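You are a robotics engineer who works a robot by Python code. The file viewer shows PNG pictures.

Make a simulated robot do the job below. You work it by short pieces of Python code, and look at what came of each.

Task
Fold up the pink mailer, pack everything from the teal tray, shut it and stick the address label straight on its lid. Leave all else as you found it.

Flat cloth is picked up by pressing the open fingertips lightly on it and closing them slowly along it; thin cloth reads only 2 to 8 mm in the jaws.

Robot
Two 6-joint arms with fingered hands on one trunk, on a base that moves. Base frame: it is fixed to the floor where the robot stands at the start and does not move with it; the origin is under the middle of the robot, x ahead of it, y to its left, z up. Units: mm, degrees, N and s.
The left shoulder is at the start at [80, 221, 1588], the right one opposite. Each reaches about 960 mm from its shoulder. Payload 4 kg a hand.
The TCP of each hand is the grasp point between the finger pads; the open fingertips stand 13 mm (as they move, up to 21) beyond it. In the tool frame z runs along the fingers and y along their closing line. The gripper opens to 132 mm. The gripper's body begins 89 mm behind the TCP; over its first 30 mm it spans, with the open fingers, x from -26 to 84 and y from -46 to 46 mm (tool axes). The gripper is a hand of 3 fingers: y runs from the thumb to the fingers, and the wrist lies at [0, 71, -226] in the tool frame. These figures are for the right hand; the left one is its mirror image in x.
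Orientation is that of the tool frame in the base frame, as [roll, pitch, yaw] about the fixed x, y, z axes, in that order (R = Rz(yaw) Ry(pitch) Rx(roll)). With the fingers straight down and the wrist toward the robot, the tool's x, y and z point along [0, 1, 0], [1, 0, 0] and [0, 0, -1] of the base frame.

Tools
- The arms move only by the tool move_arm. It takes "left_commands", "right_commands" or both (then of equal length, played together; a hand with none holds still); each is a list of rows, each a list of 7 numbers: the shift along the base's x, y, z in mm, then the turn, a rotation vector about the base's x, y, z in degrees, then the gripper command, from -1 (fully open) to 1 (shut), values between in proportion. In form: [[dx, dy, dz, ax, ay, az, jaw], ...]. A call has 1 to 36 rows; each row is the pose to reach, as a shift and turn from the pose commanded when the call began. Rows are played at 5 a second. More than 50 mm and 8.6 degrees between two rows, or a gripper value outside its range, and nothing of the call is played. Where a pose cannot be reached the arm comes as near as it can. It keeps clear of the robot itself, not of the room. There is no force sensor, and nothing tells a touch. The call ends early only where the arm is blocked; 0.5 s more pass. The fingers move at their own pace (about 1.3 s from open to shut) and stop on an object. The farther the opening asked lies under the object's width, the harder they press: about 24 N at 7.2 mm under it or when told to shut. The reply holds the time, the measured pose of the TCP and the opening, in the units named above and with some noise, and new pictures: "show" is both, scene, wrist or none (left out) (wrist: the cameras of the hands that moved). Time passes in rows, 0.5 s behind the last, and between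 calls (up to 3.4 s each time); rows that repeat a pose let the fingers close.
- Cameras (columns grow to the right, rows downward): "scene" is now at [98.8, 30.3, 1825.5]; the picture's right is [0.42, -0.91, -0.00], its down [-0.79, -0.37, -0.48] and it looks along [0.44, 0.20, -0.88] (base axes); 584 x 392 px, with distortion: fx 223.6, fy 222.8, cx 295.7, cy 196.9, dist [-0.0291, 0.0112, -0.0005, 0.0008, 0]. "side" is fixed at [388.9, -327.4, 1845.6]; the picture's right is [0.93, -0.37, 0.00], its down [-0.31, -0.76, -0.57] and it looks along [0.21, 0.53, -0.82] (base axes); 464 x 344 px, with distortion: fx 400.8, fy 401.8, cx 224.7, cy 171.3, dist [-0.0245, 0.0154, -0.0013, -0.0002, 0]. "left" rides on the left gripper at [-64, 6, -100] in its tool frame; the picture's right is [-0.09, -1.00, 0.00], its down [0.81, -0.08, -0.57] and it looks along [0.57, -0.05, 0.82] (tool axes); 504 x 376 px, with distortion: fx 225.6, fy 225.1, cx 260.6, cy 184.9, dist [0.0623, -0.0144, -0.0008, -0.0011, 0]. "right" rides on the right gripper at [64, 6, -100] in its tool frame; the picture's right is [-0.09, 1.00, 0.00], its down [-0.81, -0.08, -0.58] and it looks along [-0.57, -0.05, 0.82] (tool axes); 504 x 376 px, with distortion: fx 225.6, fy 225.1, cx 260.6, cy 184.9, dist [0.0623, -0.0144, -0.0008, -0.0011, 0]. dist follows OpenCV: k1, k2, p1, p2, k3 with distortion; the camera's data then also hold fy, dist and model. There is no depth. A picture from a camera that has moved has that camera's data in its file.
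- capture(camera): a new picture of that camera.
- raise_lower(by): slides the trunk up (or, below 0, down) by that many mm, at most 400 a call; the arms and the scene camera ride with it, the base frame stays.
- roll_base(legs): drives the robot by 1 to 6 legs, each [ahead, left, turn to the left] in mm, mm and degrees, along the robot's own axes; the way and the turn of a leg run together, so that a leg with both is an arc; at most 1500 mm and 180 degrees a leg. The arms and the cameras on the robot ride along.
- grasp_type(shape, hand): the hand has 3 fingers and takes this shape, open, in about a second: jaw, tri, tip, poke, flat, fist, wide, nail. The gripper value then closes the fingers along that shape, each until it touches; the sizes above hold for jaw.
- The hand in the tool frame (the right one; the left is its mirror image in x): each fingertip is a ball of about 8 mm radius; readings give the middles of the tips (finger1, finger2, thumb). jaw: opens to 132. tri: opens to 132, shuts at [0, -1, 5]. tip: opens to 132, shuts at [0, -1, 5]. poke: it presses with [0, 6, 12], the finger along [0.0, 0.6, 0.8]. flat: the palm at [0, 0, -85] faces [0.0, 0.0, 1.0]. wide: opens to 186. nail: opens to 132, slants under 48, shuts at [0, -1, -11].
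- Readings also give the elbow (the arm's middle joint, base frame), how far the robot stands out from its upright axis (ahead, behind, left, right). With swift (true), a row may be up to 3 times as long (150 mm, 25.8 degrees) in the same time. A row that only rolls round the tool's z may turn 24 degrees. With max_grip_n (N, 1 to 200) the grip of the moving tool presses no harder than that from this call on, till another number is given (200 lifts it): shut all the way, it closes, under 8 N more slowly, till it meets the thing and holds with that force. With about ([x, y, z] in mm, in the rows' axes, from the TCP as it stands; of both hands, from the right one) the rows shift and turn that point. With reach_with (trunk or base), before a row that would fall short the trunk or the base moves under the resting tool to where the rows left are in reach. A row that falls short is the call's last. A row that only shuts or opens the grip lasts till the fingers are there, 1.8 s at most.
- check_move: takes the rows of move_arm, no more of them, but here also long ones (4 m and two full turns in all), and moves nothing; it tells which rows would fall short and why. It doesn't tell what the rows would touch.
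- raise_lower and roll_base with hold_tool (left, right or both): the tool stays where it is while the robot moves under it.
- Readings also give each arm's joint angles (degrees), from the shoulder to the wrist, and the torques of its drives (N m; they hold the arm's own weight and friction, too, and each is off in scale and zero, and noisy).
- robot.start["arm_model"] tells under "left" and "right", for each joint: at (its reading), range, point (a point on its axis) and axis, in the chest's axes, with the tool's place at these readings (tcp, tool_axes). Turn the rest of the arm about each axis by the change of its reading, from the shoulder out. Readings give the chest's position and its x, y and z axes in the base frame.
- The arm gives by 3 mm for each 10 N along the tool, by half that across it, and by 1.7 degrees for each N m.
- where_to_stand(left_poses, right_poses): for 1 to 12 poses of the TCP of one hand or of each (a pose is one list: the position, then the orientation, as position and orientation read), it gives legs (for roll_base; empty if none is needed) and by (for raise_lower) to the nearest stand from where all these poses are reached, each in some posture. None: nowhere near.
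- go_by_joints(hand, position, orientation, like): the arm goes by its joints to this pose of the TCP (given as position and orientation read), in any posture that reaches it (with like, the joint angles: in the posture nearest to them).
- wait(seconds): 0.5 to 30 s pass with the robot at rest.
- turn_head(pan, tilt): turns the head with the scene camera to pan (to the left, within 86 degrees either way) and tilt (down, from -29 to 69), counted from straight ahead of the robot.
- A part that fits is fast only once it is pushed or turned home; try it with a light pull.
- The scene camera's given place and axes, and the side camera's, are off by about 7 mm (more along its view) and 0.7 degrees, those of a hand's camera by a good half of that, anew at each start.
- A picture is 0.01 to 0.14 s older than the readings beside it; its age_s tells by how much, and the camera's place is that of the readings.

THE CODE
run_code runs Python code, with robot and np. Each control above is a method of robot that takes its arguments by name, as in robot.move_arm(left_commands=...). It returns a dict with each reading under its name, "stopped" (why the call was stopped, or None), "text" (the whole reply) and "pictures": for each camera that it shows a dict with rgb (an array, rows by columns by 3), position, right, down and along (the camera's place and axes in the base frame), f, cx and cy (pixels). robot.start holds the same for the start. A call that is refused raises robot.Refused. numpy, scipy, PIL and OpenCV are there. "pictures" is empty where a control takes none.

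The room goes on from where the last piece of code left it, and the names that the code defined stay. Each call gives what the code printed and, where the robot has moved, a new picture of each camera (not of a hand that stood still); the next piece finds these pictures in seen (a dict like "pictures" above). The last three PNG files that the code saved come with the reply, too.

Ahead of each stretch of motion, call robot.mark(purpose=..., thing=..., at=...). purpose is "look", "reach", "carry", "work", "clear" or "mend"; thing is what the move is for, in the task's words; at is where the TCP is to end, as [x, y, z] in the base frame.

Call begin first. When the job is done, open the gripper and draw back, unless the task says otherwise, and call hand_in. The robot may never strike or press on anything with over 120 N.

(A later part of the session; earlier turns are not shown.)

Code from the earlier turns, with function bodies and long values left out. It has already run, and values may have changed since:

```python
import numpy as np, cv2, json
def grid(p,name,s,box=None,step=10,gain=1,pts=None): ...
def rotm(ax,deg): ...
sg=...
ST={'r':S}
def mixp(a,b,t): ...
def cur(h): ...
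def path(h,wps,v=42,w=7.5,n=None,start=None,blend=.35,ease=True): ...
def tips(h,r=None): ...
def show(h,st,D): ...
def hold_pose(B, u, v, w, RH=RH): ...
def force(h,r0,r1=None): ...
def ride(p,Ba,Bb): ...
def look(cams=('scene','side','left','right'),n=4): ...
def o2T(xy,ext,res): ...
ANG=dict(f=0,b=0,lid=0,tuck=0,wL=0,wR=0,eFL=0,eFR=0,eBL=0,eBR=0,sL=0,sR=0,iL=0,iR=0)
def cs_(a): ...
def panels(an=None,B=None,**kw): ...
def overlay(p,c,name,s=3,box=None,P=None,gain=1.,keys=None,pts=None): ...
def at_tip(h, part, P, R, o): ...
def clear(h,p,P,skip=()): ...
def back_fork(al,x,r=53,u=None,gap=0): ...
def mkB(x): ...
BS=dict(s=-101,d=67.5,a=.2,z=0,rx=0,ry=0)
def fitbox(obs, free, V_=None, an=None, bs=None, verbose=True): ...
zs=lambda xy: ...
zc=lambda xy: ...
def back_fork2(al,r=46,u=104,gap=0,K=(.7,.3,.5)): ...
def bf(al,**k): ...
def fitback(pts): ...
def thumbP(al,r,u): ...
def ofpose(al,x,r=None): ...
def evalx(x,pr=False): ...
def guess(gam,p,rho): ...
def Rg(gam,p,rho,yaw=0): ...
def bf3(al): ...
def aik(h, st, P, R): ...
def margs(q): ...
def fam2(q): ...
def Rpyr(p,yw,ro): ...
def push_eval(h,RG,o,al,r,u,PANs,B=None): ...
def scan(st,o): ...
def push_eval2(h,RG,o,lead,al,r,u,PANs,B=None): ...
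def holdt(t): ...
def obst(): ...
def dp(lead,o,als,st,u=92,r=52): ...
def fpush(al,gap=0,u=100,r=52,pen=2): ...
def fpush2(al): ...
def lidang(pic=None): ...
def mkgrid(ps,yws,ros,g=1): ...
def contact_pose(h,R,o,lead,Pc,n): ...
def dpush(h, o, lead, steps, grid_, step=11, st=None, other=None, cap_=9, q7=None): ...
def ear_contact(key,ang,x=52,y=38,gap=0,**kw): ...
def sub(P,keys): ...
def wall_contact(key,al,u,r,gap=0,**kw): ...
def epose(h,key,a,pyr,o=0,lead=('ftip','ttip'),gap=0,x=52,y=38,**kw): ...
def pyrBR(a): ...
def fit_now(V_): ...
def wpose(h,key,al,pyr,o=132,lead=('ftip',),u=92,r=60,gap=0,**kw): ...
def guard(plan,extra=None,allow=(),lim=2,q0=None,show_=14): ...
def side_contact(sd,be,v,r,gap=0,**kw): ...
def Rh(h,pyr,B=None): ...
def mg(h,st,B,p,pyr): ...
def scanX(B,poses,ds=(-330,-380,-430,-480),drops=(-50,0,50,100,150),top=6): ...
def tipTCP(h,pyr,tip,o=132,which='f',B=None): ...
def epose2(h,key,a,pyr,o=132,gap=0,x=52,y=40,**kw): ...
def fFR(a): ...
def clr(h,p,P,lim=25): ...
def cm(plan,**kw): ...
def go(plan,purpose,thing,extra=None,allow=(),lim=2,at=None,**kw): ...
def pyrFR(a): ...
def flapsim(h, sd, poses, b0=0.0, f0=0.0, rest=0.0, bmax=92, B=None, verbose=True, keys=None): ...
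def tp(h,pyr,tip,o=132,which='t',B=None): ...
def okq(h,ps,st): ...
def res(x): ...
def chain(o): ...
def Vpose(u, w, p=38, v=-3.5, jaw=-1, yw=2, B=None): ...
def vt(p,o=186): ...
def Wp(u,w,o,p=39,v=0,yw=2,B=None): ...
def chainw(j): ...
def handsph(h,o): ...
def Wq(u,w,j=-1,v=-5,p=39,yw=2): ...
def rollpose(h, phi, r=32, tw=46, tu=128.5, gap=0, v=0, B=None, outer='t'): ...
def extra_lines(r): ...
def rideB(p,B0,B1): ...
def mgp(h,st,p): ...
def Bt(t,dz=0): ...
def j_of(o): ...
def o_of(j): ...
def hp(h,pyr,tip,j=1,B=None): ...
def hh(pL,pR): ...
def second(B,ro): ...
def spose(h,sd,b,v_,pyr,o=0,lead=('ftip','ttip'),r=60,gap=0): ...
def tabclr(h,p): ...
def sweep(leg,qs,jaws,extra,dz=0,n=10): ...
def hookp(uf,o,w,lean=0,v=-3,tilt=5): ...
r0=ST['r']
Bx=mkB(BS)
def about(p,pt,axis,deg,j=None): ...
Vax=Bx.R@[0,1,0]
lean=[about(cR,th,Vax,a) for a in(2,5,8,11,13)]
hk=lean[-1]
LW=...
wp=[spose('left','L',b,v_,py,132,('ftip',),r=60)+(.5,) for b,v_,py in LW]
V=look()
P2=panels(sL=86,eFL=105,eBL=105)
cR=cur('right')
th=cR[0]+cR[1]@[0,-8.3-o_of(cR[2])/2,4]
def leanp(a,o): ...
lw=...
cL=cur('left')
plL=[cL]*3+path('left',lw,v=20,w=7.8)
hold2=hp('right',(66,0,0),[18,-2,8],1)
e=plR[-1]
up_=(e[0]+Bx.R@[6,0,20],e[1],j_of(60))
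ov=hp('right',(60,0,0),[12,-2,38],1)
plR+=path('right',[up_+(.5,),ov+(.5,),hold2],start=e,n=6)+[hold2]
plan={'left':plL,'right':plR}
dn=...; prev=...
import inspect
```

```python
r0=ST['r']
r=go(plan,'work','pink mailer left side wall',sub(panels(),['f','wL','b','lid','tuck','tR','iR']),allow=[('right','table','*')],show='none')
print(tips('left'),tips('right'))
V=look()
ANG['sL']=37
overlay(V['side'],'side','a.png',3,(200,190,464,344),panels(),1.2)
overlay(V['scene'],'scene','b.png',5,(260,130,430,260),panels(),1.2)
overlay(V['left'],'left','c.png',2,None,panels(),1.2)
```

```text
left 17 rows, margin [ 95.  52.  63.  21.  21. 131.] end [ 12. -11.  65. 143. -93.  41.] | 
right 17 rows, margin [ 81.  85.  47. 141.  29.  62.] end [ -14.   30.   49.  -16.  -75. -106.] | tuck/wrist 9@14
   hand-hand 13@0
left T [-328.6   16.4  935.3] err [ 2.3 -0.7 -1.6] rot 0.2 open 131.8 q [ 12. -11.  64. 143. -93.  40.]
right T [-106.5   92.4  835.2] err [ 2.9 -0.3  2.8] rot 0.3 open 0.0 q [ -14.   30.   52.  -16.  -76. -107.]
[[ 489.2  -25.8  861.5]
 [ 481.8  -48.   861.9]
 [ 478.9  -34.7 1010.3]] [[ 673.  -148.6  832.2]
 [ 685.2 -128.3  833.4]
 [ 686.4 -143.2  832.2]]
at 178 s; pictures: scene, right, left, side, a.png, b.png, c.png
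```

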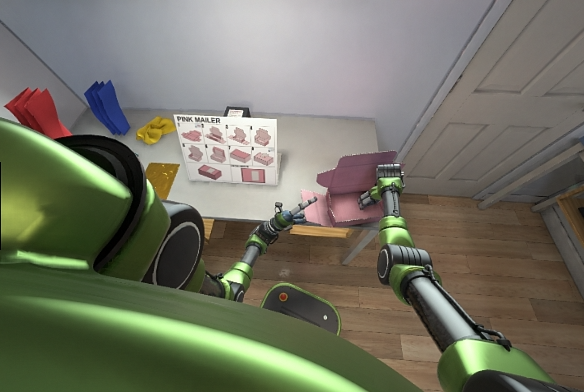

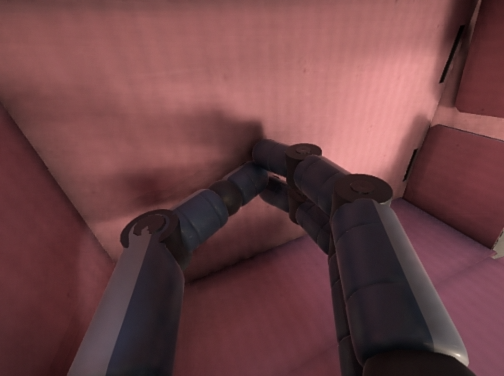

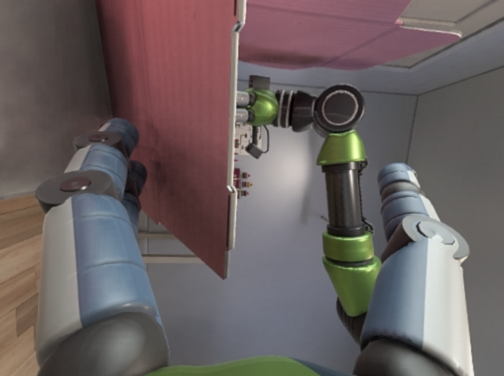

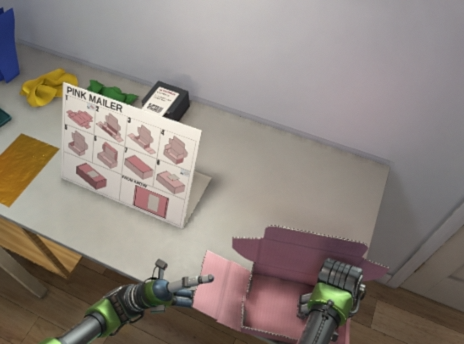

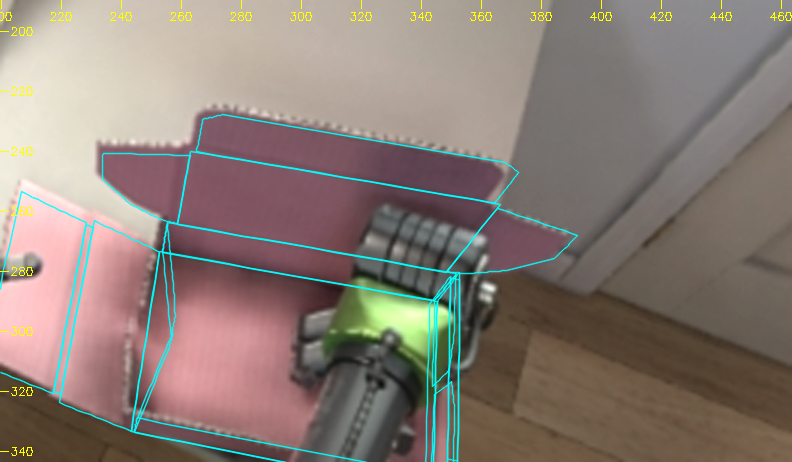

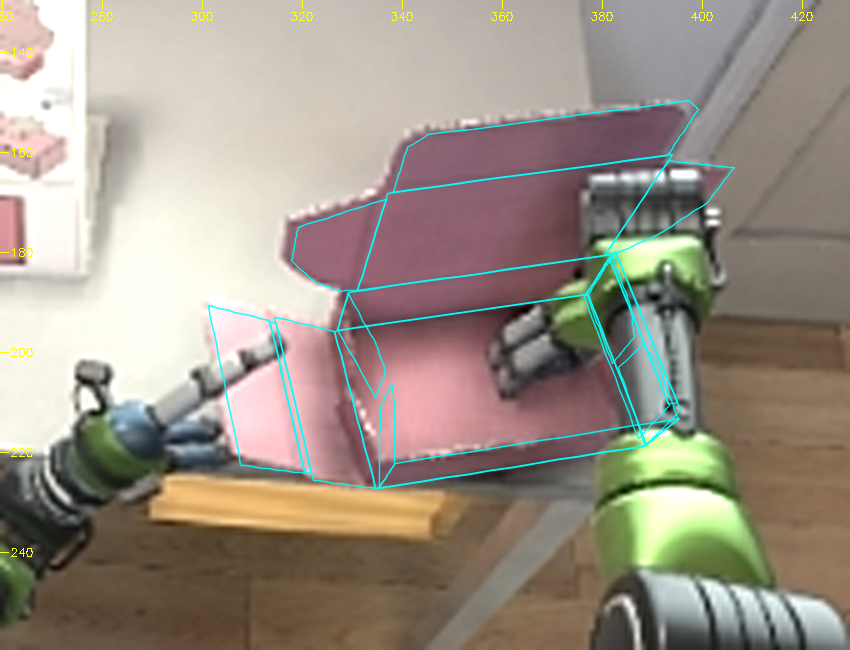

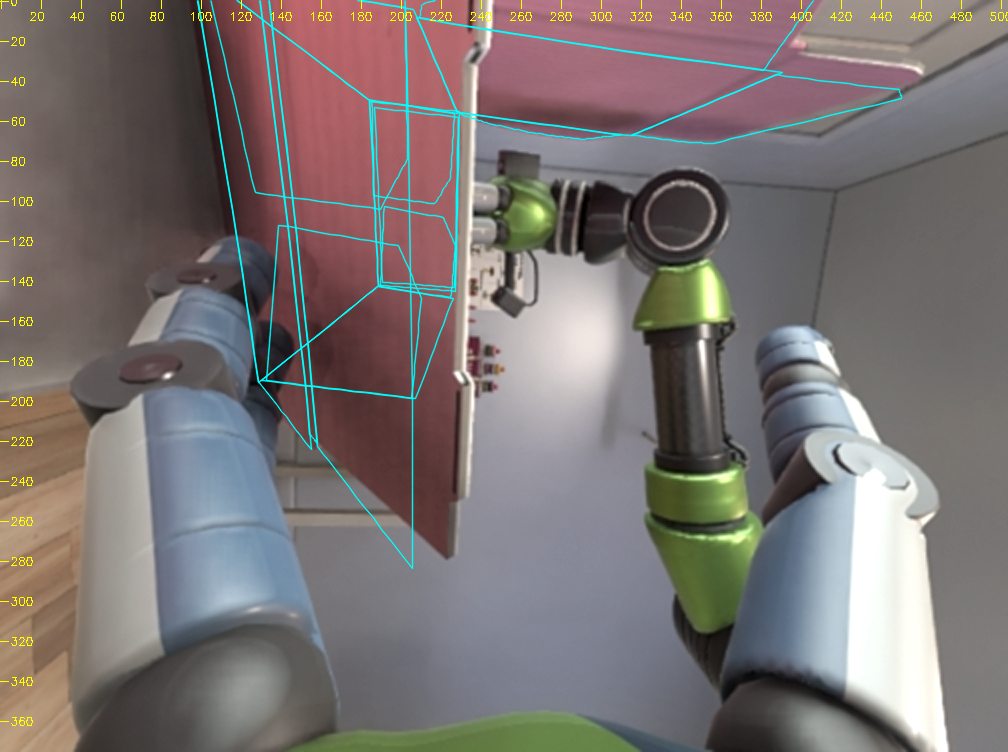

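```python
grid(V['side'],'a.png',5,(185,215,400,344),10,1.2)
grid(V['scene'],'b.png',8,(290,140,415,240),10,1.2)
grid(V['right'],'c.png',2,(0,0,504,376),20,1.5)
P=panels()
for k in ['wL','wR','tuck','iL','sL','eFL','eBL','f']: print(k,[list(np.round(Bx.inv(p),0)) for p in P[k]])
```

```text
wL [[np.float64(-110.0), np.float64(75.0), np.float64(75.0)], [np.float64(-125.0), np.float64(75.0), np.float64(78.0)], [np.float64(-150.0), np.float64(74.0), np.float64(100.0)], [np.float64(-174.0), np.float64(73.0), np.float64(142.0)], [np.float64(-174.0), np.float64(71.0), np.float64(192.0)], [np.float64(-110.0), np.float64(70.0), np.float64(215.0)]]
wR [[np.float64(110.0), np.float64(75.0), np.float64(75.0)], [np.float64(125.0), np.float64(75.0), np.float64(78.0)], [np.float64(150.0), np.float64(74.0), np.float64(100.0)], [np.float64(174.0), np.float64(73.0), np.float64(142.0)], [np.float64(174.0), np.float64(71.0), np.float64(192.0)], [np.float64(110.0), np.float64(70.0), np.float64(215.0)]]
tuck [[np.float64(-106.0), np.float64(70.0), np.float64(223.0)], [np.float64(106.0), np.float64(70.0), np.float64(223.0)], [np.float64(106.0), np.float64(69.0), np.float64(278.0)], [np.float64(94.0), np.float64(68.0), np.float64(290.0)], [np.float64(-94.0), np.float64(68.0), np.float64(290.0)], [np.float64(-106.0), np.float64(69.0), np.float64(278.0)]]
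iL [[np.float64(-185.0), np.float64(-71.0), np.float64(50.0)], [np.float64(-185.0), np.float64(72.0), np.float64(50.0)], [np.float64(-240.0), np.float64(72.0), np.float64(91.0)], [np.float64(-240.0), np.float64(-71.0), np.float64(91.0)]]
sL [[np.float64(-120.0), np.float64(-76.0), np.float64(2.0)], [np.float64(-121.0), np.float64(76.0), np.float64(2.0)], [np.float64(-179.0), np.float64(76.0), np.float64(46.0)], [np.float64(-179.0), np.float64(-76.0), np.float64(46.0)]]
eFL [[np.float64(-118.0), np.float64(-77.0), np.float64(4.0)], [np.float64(-100.0), np.float64(-7.0), np.float64(10.0)], [np.float64(-100.0), np.float64(-11.0), np.float64(63.0)], [np.float64(-106.0), np.float64(-34.0), np.float64(74.0)], [np.float64(-118.0), np.float64(-83.0), np.float64(71.0)]]
eBL [[np.float64(-118.0), np.float64(77.0), np.float64(4.0)], [np.float64(-100.0), np.float64(6.0), np.float64(2.0)], [np.float64(-100.0), np.float64(5.0), np.float64(55.0)], [np.float64(-106.0), np.float64(26.0), np.float64(69.0)], [np.float64(-118.0), np.float64(75.0), np.float64(71.0)]]
f [[np.float64(-118.0), np.float64(-77.0), np.float64(2.0)], [np.float64(118.0), np.float64(-77.0), np.float64(2.0)], [np.float64(118.0), np.float64(-83.0), np.float64(73.0)], [np.float64(-118.0), np.float64(-83.0), np.float64(73.0)]]
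at 178 s; pictures: a.png, b.png, c.png
```

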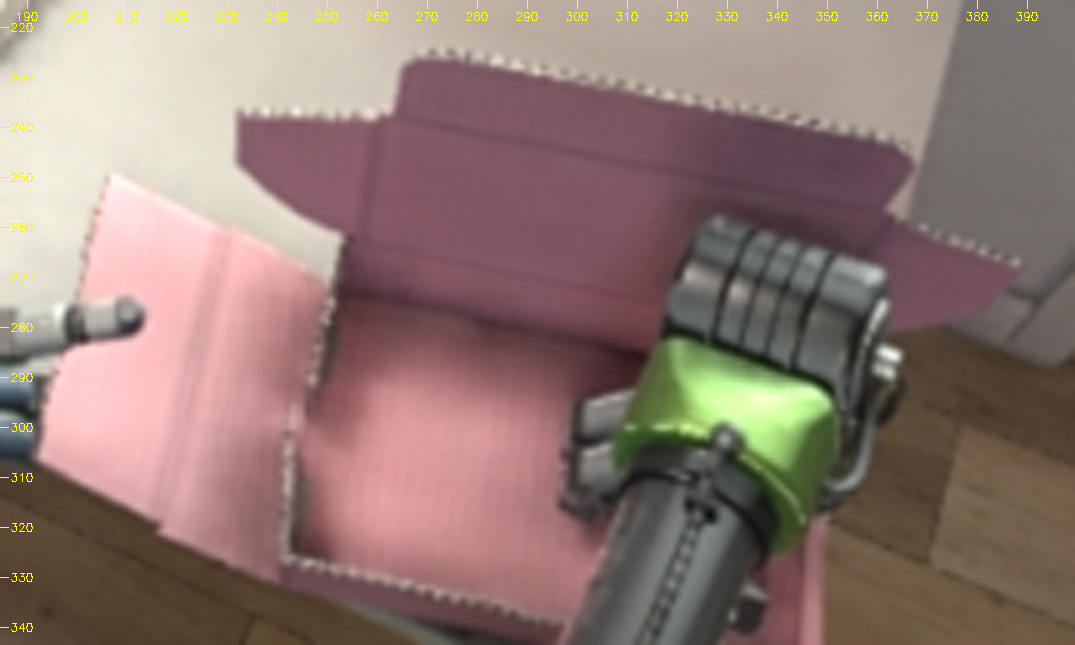

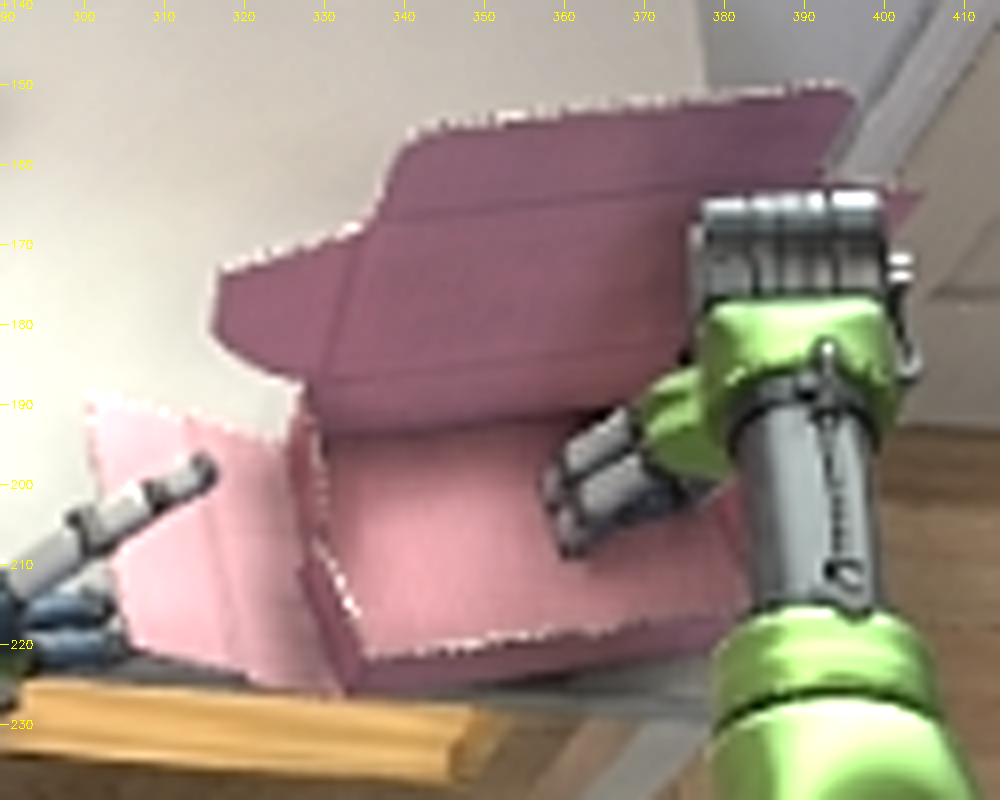

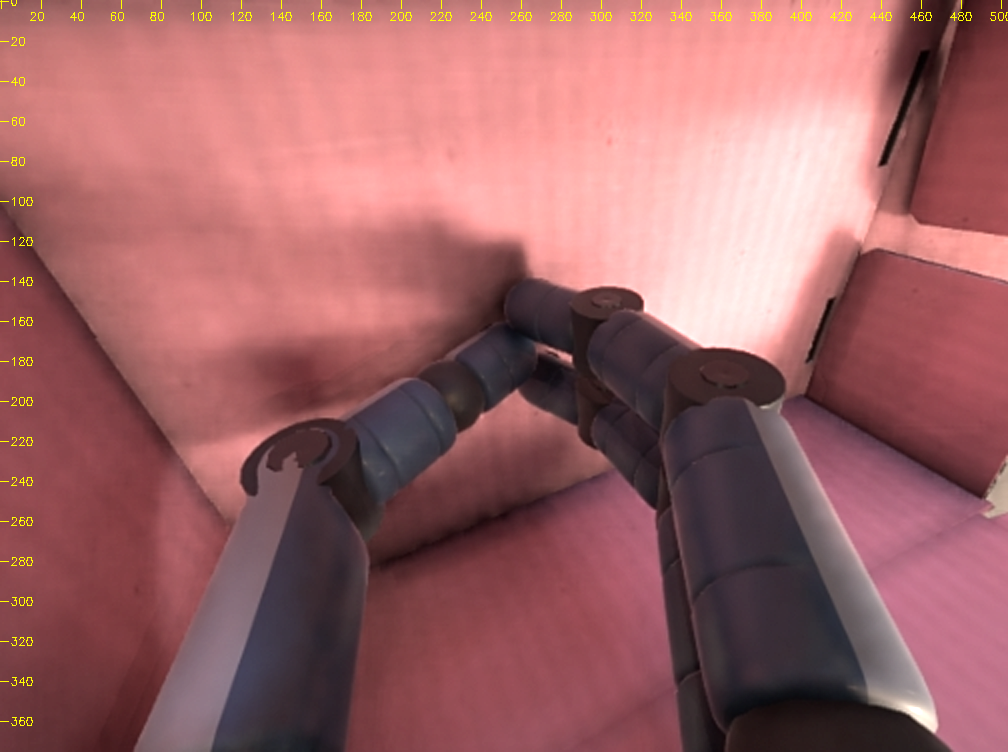

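```python
obs=[('side','wL',4,(232,237)),('side','wL',3,(232,246.5)),('side','wR',4,(389,267.5)),('side','iL',2,(206.5,249.5)),('side','iL',3,(191.5,306)),('side','f',3,(241.5,326.5)),('side','eBL',4,(253,261.5)),
('scene','wL',4,(317,173.3)),('scene','wL',3,(316,181)),('scene','wR',4,(405,163.3)),('scene','iL',2,(300.5,189.3)),('scene','iL',3,(306,220)),('scene','f',3,(335,221.7)),
('right','eBL',0,(402,197)),('right','eBL',1,(437,124)),('right','eFL',1,(455,108)),('right','eBL',4,(491,250)),('left','iL',3,(224,279))]
an,bs=fitbox(obs,['s','d','a','f','b','lid','sL','eFL','eBL'])
ANG.update(an);BS.update(bs);Bx=mkB(BS)
overlay(V['side'],'side','a.png',4,(180,190,400,344),panels(),1.2)
overlay(V['right'],'right','b.png',2,None,panels(),1.5)
overlay(V['left'],'left','c.png',2,None,panels(),1.2)
print(np.round(Bx.inv(tips('left'))),np.round(Bx.inv(tips('right'))))
print(force('right',r0))
```

```text
{'s': '-136.9±1.2', 'd': '84.4±2.0', 'a': '11.7±0.5', 'f': '87.7±1.9', 'b': '90.3±2.0', 'lid': '0.1±3.2', 'sL': '41.2±0.8', 'eFL': '80.0±3.6', 'eBL': '87.4±4.7'} rms 0.33 max 1.0
[[-197.  -14.   42.]
 [-190.  -37.   42.]
 [-200.  -28.  191.]] [[ 24. -10.  12.]
 [ 23.  13.  14.]
 [ 32.   2.  12.]]
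(array([1.9, 3. , 7.8]), array([ 0.5,  7.7,  1.3, -1.1,  0.1,  0.1]))
at 178 s; pictures: a.png, b.png, c.png
```

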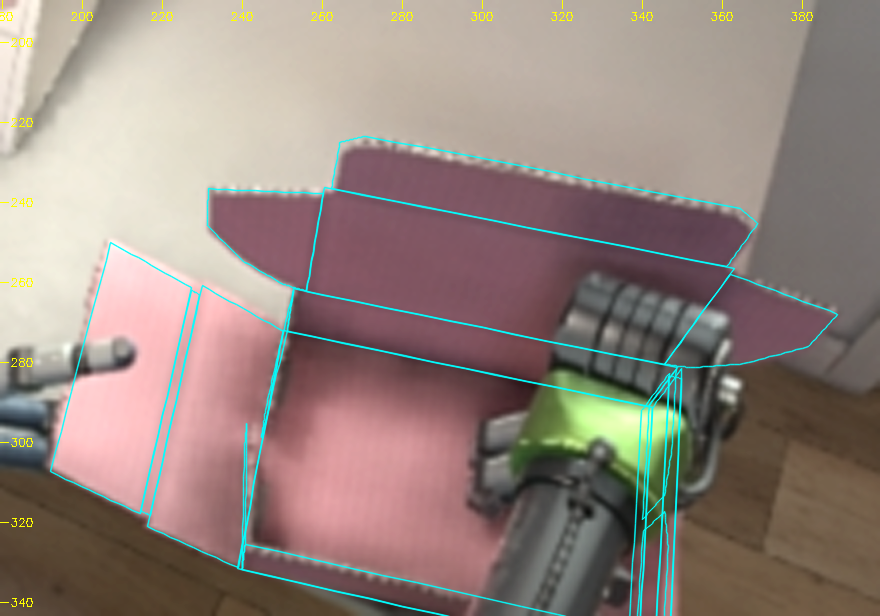

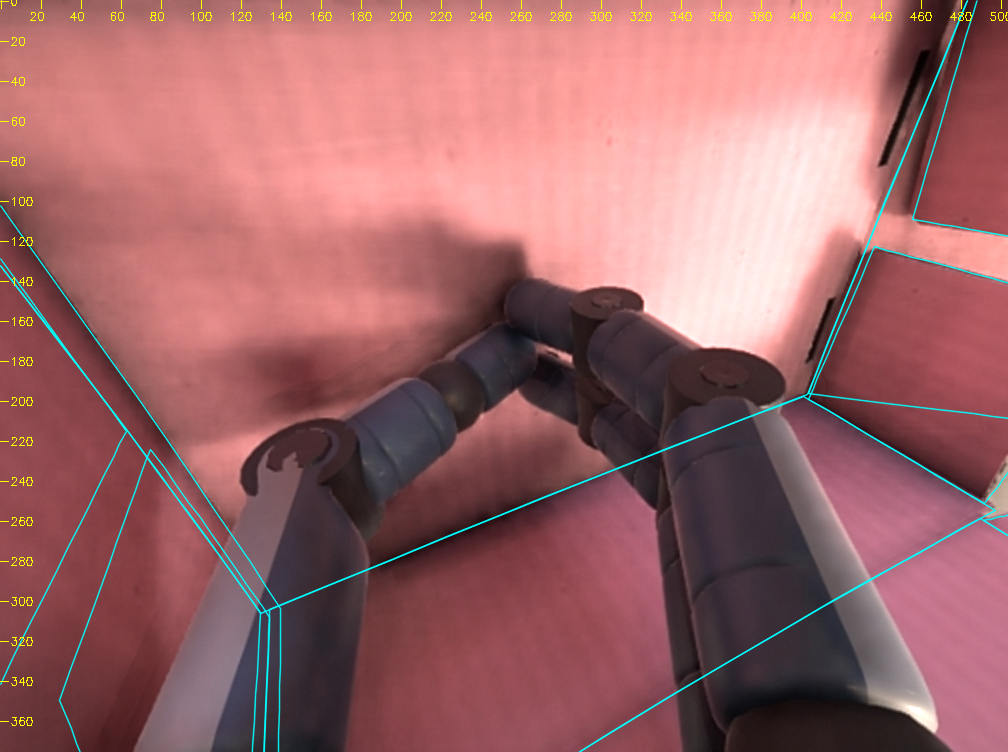

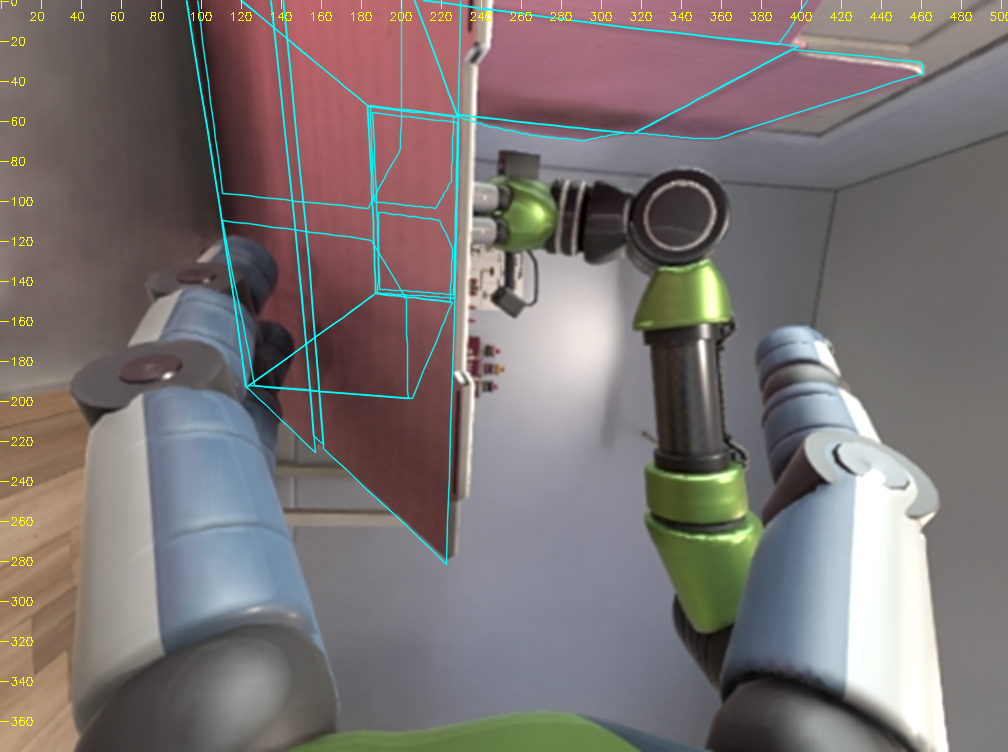

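```python
def pyr_of(h,R,B=None):
    B=B or Bx; z=B.R.T@R[:,2]; g=1 if h=='left' else -1
    return np.round([np.degrees(np.arcsin(-z[2])),np.degrees(np.arctan2(-z[1],g*z[0]))],1)
seq=[(0,46,46,127,5),(12,36,46.5,127.5,0),(35,33,47,128.5,0),(62,32,48,129,0),(90,31,49,128.5,0),(120,31,47,127,-1),(150,32,43,126,-2),(174,32,38,124.5,-3)]
W=[]
for a in seq:
    p=rollpose('left',*a,v=-22,outer='f'); W.append(p); print(a,np.round(Bx.inv(p[0])),pyr_of('left',p[1]),round(o_of(p[2])))
w0=tp('left',(-3,-6,180),(-160,-23,43),132,'f'); w1=tp('left',(-3,0,180),(-130.5,-22,46),132,'f')
plL=path('left',[w0,w1]+W,v=30,w=6)
pr=cur('right'); plR=[(pr[0]+np.array([0,0,-3.]),pr[1],1)]*len(plL)
plan={'left':plL,'right':plR}
print(len(plL))
print(guard(plan,sub(panels(),['f','wL','b','lid','tuck','tR','iR']),[('right','table','*')]))
for p in plL: print(np.round(Bx.inv(p[0])),pyr_of('left',p[1]),round(o_of(p[2])))
```

```text
(0, 46, 46, 127, 5) [-136.  -22.   87.] [-5.2 -0. ] 66
(12, 36, 46.5, 127.5, 0) [-129.  -22.   84.] [ 5. -0.] 57
(35, 33, 47, 128.5, 0) [-122.  -22.   82.] [17.9  0. ] 54
(62, 32, 48, 129, 0) [-115.  -22.   79.] [32.7 -0. ] 51
(90, 31, 49, 128.5, 0) [-110.  -22.   73.] [47.6 -0. ] 43
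(120, 31, 47, 127, -1) [-107.  -22.   63.] [61.9 -0. ] 33
(150, 32, 43, 126, -2) [-110.  -22.   53.] [74.1 -0. ] 20
(174, 32, 38, 124.5, -3) [-116.  -22.   46.] [72.9  0. ] 5
21
left 21 rows, margin [96. 57. 29. 22.  7. 53.] end [-10.  -3.  94.  48. -57. 117.] | table/arm -13@5, table/body 2@5, table/wrist -52@5, tablefront/arm -13@5, tablefront/body 2@5, tablefront/wrist -52@5, wL/cam 11@17
right 21 rows, margin [ 93.  93.  47. 148.  40.  66.] end [ -14.   31.   49.  -16.  -75. -106.] | iR/palm 7@0, iR/tlink 8@0, tR/palm 7@0, tR/tlink 8@0, tuck/wrist 13@0
   hand-hand 69@18
   NOT OK [('left', ('table', 'wrist'), -52, 5), ('left', ('tablefront', 'wrist'), -52, 5), ('left', ('table', 'arm'), -13, 5), ('left', ('tablefront', 'arm'), -13, 5), ('left', ('table', 'body'), 2, 5), ('left', ('tablefront', 'body'), 2, 5)]
False
[-192.  -27.  117.] [ -2.3 -12.4] 132
[-171.  -24.  117.] [-2.9 -6.6] 132
[-144.  -22.  118.] [-3.1 -0.9] 129
[-138.  -22.  109.] [-3.7 -0. ] 110
[-137.  -22.   99.] [-4.4 -0. ] 91
[-136.  -22.   90.] [-4.1 -0. ] 72
[-132.  -22.   85.] [ 1. -0.] 61
[-128.  -22.   83.] [6.8 0. ] 57
[-125.  -22.   83.] [12.6 -0. ] 55
[-122.  -22.   82.] [18.5  0. ] 54
[-119.  -22.   81.] [24.3  0. ] 53
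[-116.  -22.   80.] [30.1  0. ] 51
[-114.  -22.   78.] [35.9  0. ] 49
[-112.  -22.   75.] [41.8 -0. ] 46
[-110.  -22.   73.] [47.6 -0. ] 43
[-109.  -22.   69.] [53.4 -0. ] 39
[-108.  -22.   65.] [59.2  0. ] 35
[-108.  -22.   60.] [65.1  0. ] 30
[-109.  -22.   55.] [70.9  0. ] 23
[-113.  -22.   49.] [73.5  0. ] 12
[-116.  -22.   46.] [72.9 -0. ] 5
at 178 s; pictures: none, as the robot has not moved
```

```python
def swing(p,deg,side=0):
    # rotate about tool y through the tips (z=5)
    P,R,j=p; R2=R@rotm([0,1,0],deg) if 'axis' in str(inspect.signature(rotm)) or True else None
    c=P+R@np.array([side,0,5.]); return (c-R2@np.array([side,0,5.]),R2,j)
```

```text
(ax, deg)
at 178 s; pictures: none, as the robot has not moved
```

```python
def swing(p,deg):
    P,R,j=p; c=P+R@np.array([0,0,5.]); R2=rotm(R[:,1],deg)@R
    return (c-R2@np.array([0,0,5.]),R2,j)
t=swing(W[0],10); print(pyr_of('left',t[1]))
def mk(sw,v=-22):
    W=[]
    for a,s_ in zip(seq,sw):
        a=list(a); a[3]+=12*abs(np.sin(np.radians(s_)))*0.8
        W.append(swing(rollpose('left',*a,v=v,outer='f'),s_*sg))
    return W
sg=1 if pyr_of('left',t[1])[1]<0 else -1
for s0 in (18,22,26):
    sw=[s0,s0-4,s0-12,max(0,s0-20),0,0,0,0]
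    W=mk(sw)
    w0=tp('left',(-3,-16,180),(-163,-23,43),132,'f'); w1=tp('left',(-3,-s0,180),(-133.5,-22,46),132,'f')
    plL=path('left',[w0,w1]+W,v=30,w=6.5)
    plR=[(pr[0]+np.array([0,0,-3.]),pr[1],1)]*len(plL)
    plan={'left':plL,'right':plR}
    print(s0,guard(plan,sub(panels(),['f','wL','b','lid','tuck','tR','iR']),[('right','table','*')]))
```

```text
[-5.1 10. ]
left 20 rows, margin [96. 56. 49.  9. 24. 53.] end [-10.  -3.  94.  48. -57. 117.] | table/wrist 12@6, tablefront/wrist 12@6, wL/cam 11@16
right 20 rows, margin [ 93.  93.  47. 148.  40.  66.] end [ -14.   31.   49.  -16.  -75. -106.] | iR/palm 7@0, iR/tlink 8@0, tR/palm 7@0, tR/tlink 8@0, tuck/wrist 13@0
   hand-hand 69@17
18 True
left 20 rows, margin [96. 56. 51.  5. 24. 53.] end [-10.  -3.  94.  48. -57. 117.] | wL/cam 11@16
right 20 rows, margin [ 93.  93.  47. 148.  40.  66.] end [ -14.   31.   49.  -16.  -75. -106.] | iR/palm 7@0, iR/tlink 8@0, tR/palm 7@0, tR/tlink 8@0, tuck/wrist 13@0
   hand-hand 69@17
22 True
left 20 rows, margin [96. 54. 52.  0. 24. 53.] end [-10.  -3.  94.  48. -57. 117.] | wL/cam 11@17
right 20 rows, margin [ 93.  93.  47. 148.  40.  66.] end [ -14.   31.   49.  -16.  -75. -106.] | iR/palm 7@0, iR/tlink 8@0, tR/palm 7@0, tR/tlink 8@0, tuck/wrist 13@0
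   hand-hand 69@17
   NOT OK [('left', 'ik', 3, 2), ('left', 'ik', 4, 3)]
26 False
at 178 s; pictures: none, as the robot has not moved
```

```python
w0=tp('left',(-3,-16,180),(-163,-23,43),132,'f'); w1=tp('left',(-4,-18,180),(-130,-22,46),132,'f')
plL=path('left',[w0,w1],v=24,w=6.5)
plR=[(pr[0]+np.array([0,0,-3.]),pr[1],1)]*len(plL)
plan={'left':plL,'right':plR}
r0=ST['r']
r=go(plan,'work','pink mailer left side wall',sub(panels(),['f','wL','b','lid','tuck','tR','iR']),allow=[('right','table','*')],show='none')
print(np.round(Bx.inv(tips('left'))),np.round(Bx.inv(tips('right'))),force('left',r0),force('right',r0))
V=look()
ANG.update(sL=90,eFL=90,eBL=90)
overlay(V['side'],'side','a.png',4,(180,190,400,344),panels(),1.2)
overlay(V['right'],'right','b.png',2,None,panels(),1.5)
overlay(V['left'],'left','c.png',2,None,panels(),1.2)
```

```text
left 5 rows, margin [ 97.  55.  58.   9.  23. 133.] end [ -4.  -7.  60. 155. -87.  28.] | 
right 5 rows, margin [ 93.  93.  47. 148.  40.  66.] end [ -14.   31.   49.  -16.  -75. -106.] | iR/palm 7@0, iR/tlink 8@0, tR/palm 7@0, tR/tlink 8@0, tuck/wrist 13@0
   hand-hand 117@4
left T [-268.6   32.2  938.2] err [ 0.6  0.6 -1.4] rot 0.6 open 131.8 q [ -4.  -7.  60. 154. -87.  28.]
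right T [-107.7   93.   833.5] err [2.5 1.  4.1] rot 0.2 open 0.0 q [ -14.   30.   50.  -16.  -75. -107.]
[[-134.  -11.   45.]
 [-127.  -33.   44.]
 [-140.  -24.  193.]] [[ 27. -10.  11.]
 [ 27.  15.  12.]
 [ 29.   2.  14.]] (array([3.6, 1.3, 0.4]), array([-0.7,  1.5,  0.7, -0.4,  0.2,  0.1])) (array([ 3. ,  1.1, -5.2]), array([ 1.6, -2.3, -0.5, -0.8,  0.4,  0.2]))
at 179 s; pictures: scene, left, side, a.png, b.png, c.png
```

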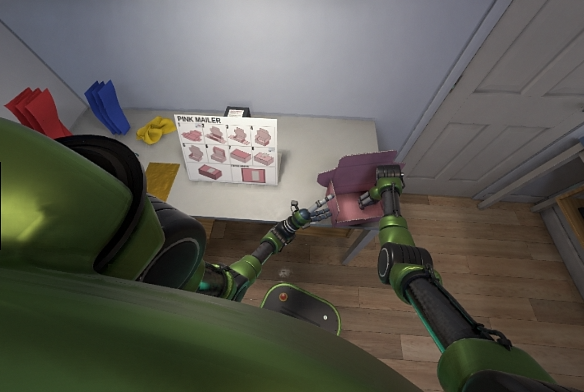

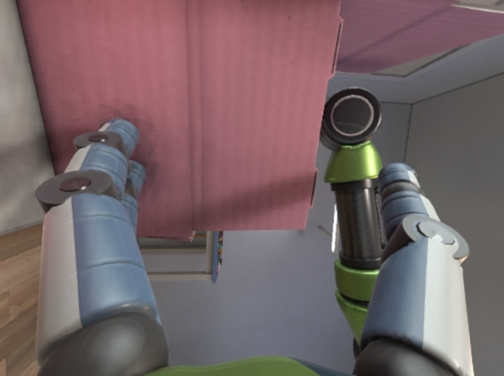

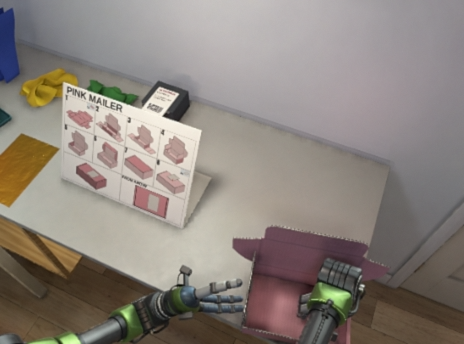

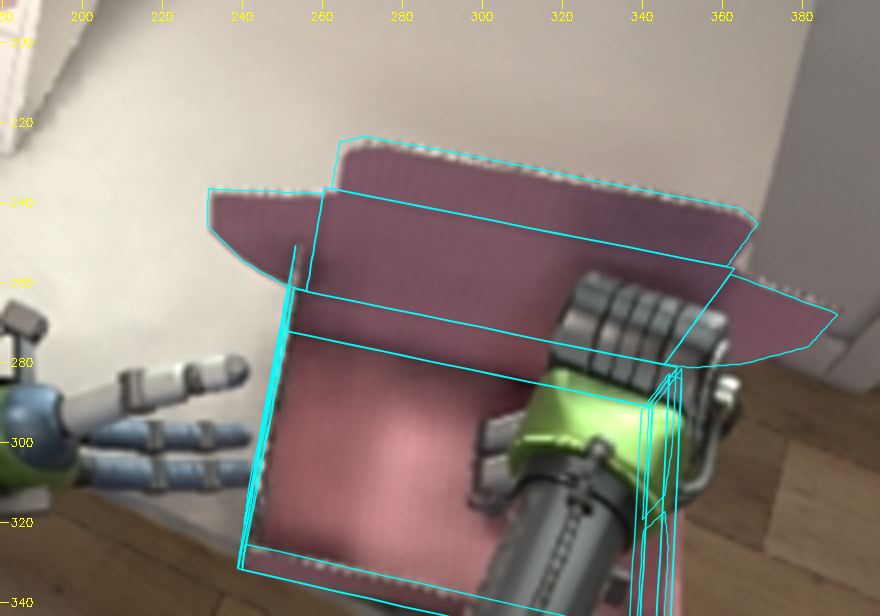

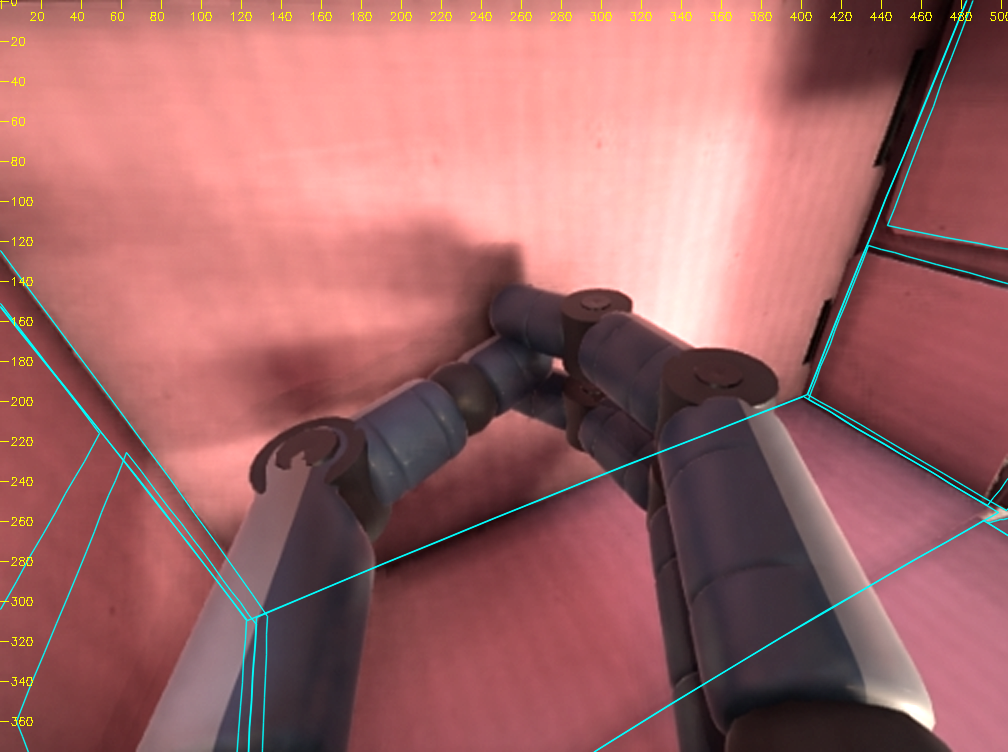

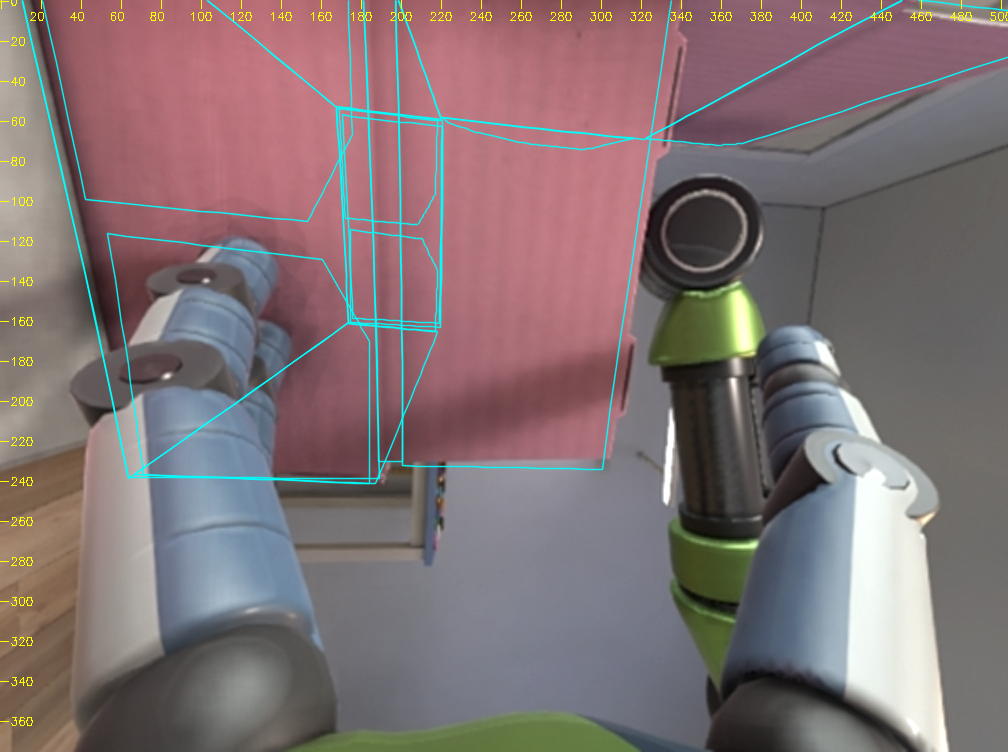

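```python
BS['s']+=2*np.cos(np.radians(BS['a'])); BS['d']+=2*np.sin(np.radians(BS['a'])); Bx=mkB(BS)
seq=[(0,46,46,127,6),(12,36,46.5,127.5,0),(35,33,47,128.5,0),(62,32,48,129,0),(90,31,49,128.5,0),(120,31,47,127.5,-1),(150,32,43,126.5,-2),(174,32,38,125,-3)]
W=mk([18,15,8,0,0,0,0,0])
plL=path('left',W,v=26,w=6)
plan={'left':plL}
r0=ST['r']
r=go(plan,'work','pink mailer left inner wall',sub(panels(),['f','wL','b','lid','tuck','tR','iR']),show='none')
print(np.round(Bx.inv(tips('left'))),np.round(Bx.inv(tips('right'))),force('left',r0),force('right',r0))
V=look()
ANG.update(iL=172)
overlay(V['side'],'side','a.png',4,(180,190,400,344),panels(),1.2)
overlay(V['right'],'right','b.png',2,None,panels(),1.5)
overlay(V['left'],'left','c.png',2,None,panels(),1.2)
```

```text
left 19 rows, margin [96. 57. 47.  8. 23. 53.] end [-11.  -2.  94.  48. -57. 118.] | table/wrist 14@4, tablefront/wrist 14@4, wL/cam 11@15
   hand-hand 67@16
left T [-241.7   40.9  866.8] err [ 2.4 -0.7  1. ] rot 0.2 open 32.8 q [-11.  -3.  94.  48. -56. 118.]
[[-132.  -10.   38.]
 [-132.  -33.   38.]
 [ -90.  -21.   50.]] [[28. -8. 11.]
 [26. 16. 12.]
 [29.  3. 14.]] (array([-0.5,  2.5, -3.6]), array([ 1.1, -0.5, -1.2, -0.3,  0.4, -0.1])) (array([-0.5, -2.6,  1.1]), array([-0.1, -1.3, -0.1,  0.2, -0.5, -0.2]))
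at 184 s; pictures: scene, left, side, a.png, b.png, c.png
```

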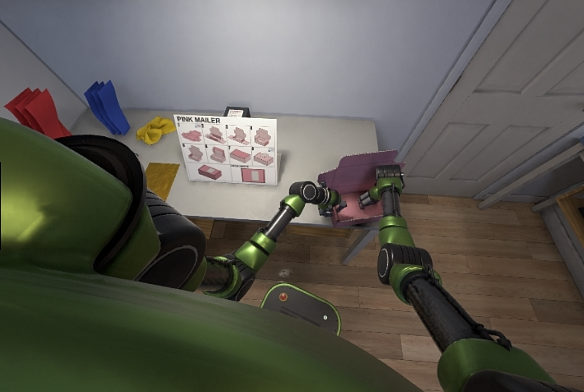

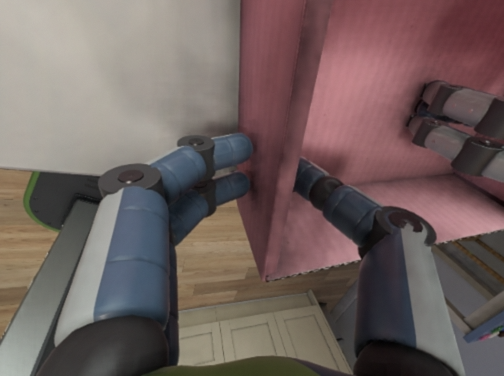

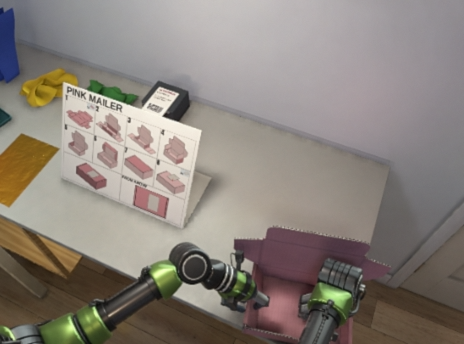

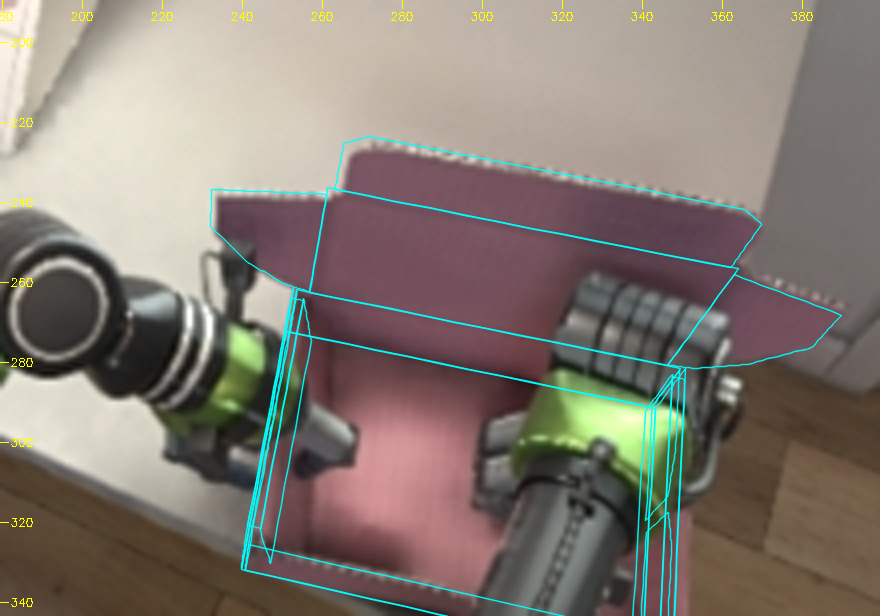

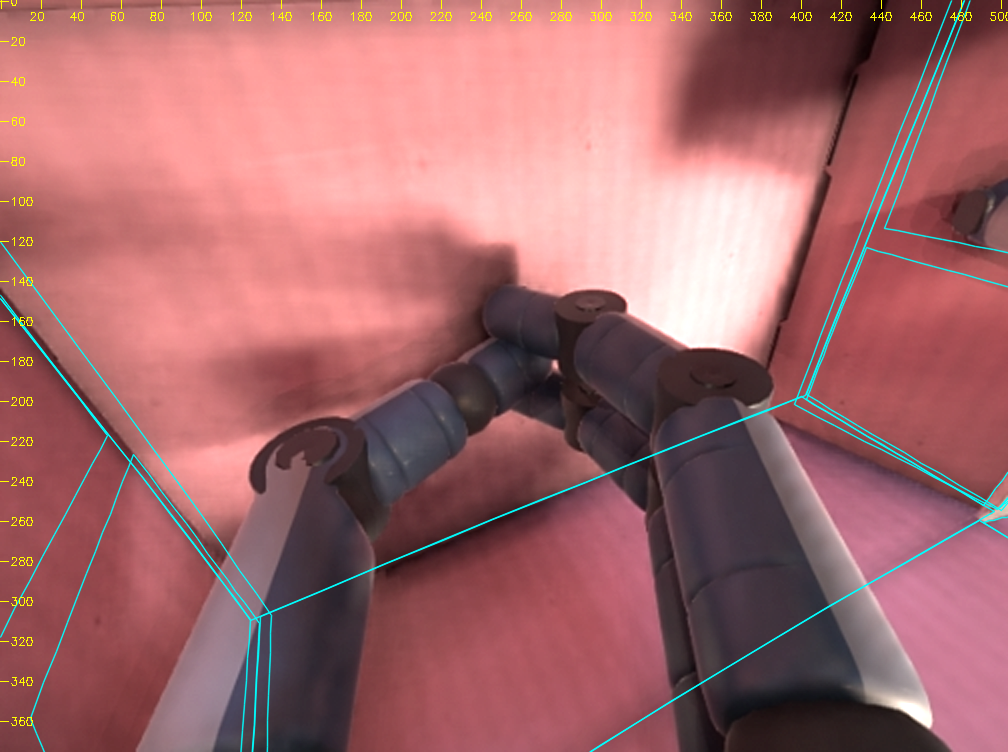

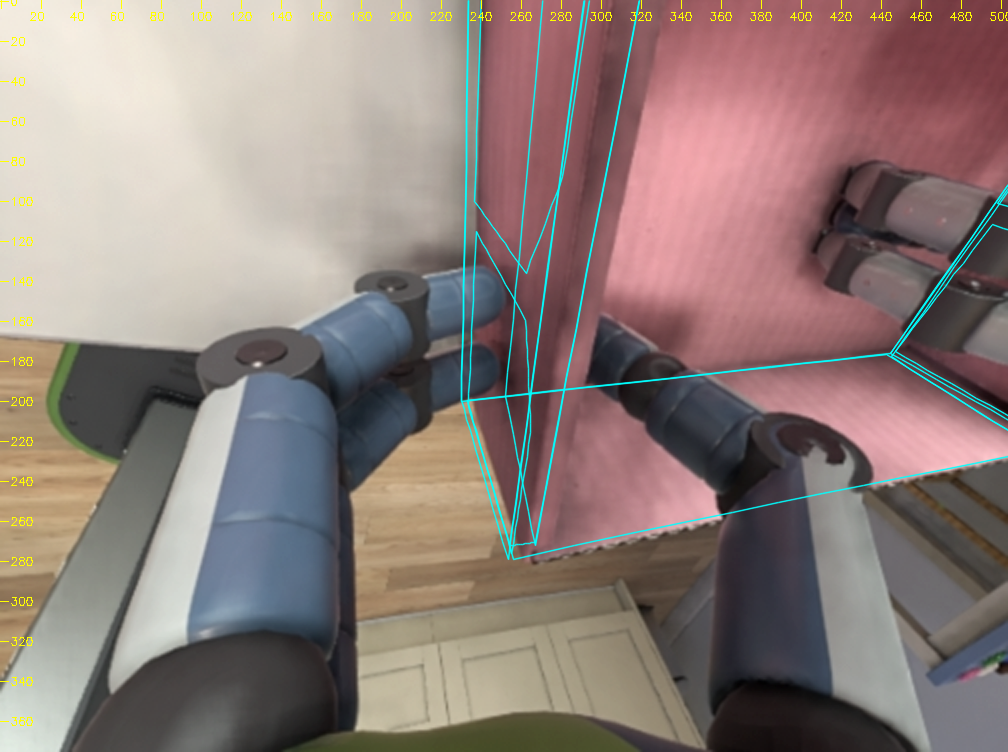

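```python
plL=path('left',[hp('left',(68,0,180),(-116,-22,39),0.97),hp('left',(64,0,180),(-115.5,-22,38),1)],v=6,w=4)
plL+= [plL[-1]]
plan={'left':plL}
r0=ST['r']
r=go(plan,'work','pink mailer left inner wall',sub(panels(),['f','wL','b','lid','tuck','tR','iR']),show='none',max_grip_n=40)
print(np.round(Bx.inv(tips('left'))),np.round(Bx.inv(tips('right'))),force('left',r0),force('right',r0))
V=look()
ANG.update(iL=180)
overlay(V['side'],'side','a.png',4,(180,190,400,344),panels(),1.2)
grid(V['right'],'b.png',4,(340,0,504,260),20,1.5)
overlay(V['left'],'left','c.png',2,None,panels(),1.2)
```

```text
left 5 rows, margin [ 98.  61.  54. 102.  59.  57.] end [ -6.  -5.  92.  62. -54. 104.] | wL/cam 11@0
   hand-hand 77@0
left T [-244.3   40.7  865.2] err [ 2.  -0.1  2.9] rot 0.4 open 22.9 q [ -7.  -5.  93.  61. -54. 106.]
[[-125.   -9.   38.]
 [-125.  -33.   38.]
 [ -97.  -21.   50.]] [[28. -8. 11.]
 [26. 16. 12.]
 [28.  3. 14.]] (array([-1.7,  0.4, -2.6]), array([ 0.5, -1.6, -1.1, -0.9,  0.3, -0.1])) (array([ 1.1,  0.6, -0.2]), array([ 0.6,  0.9, -0.7, -0.2,  0. , -0.1]))
at 186 s; pictures: scene, left, side, a.png, b.png, c.png
```

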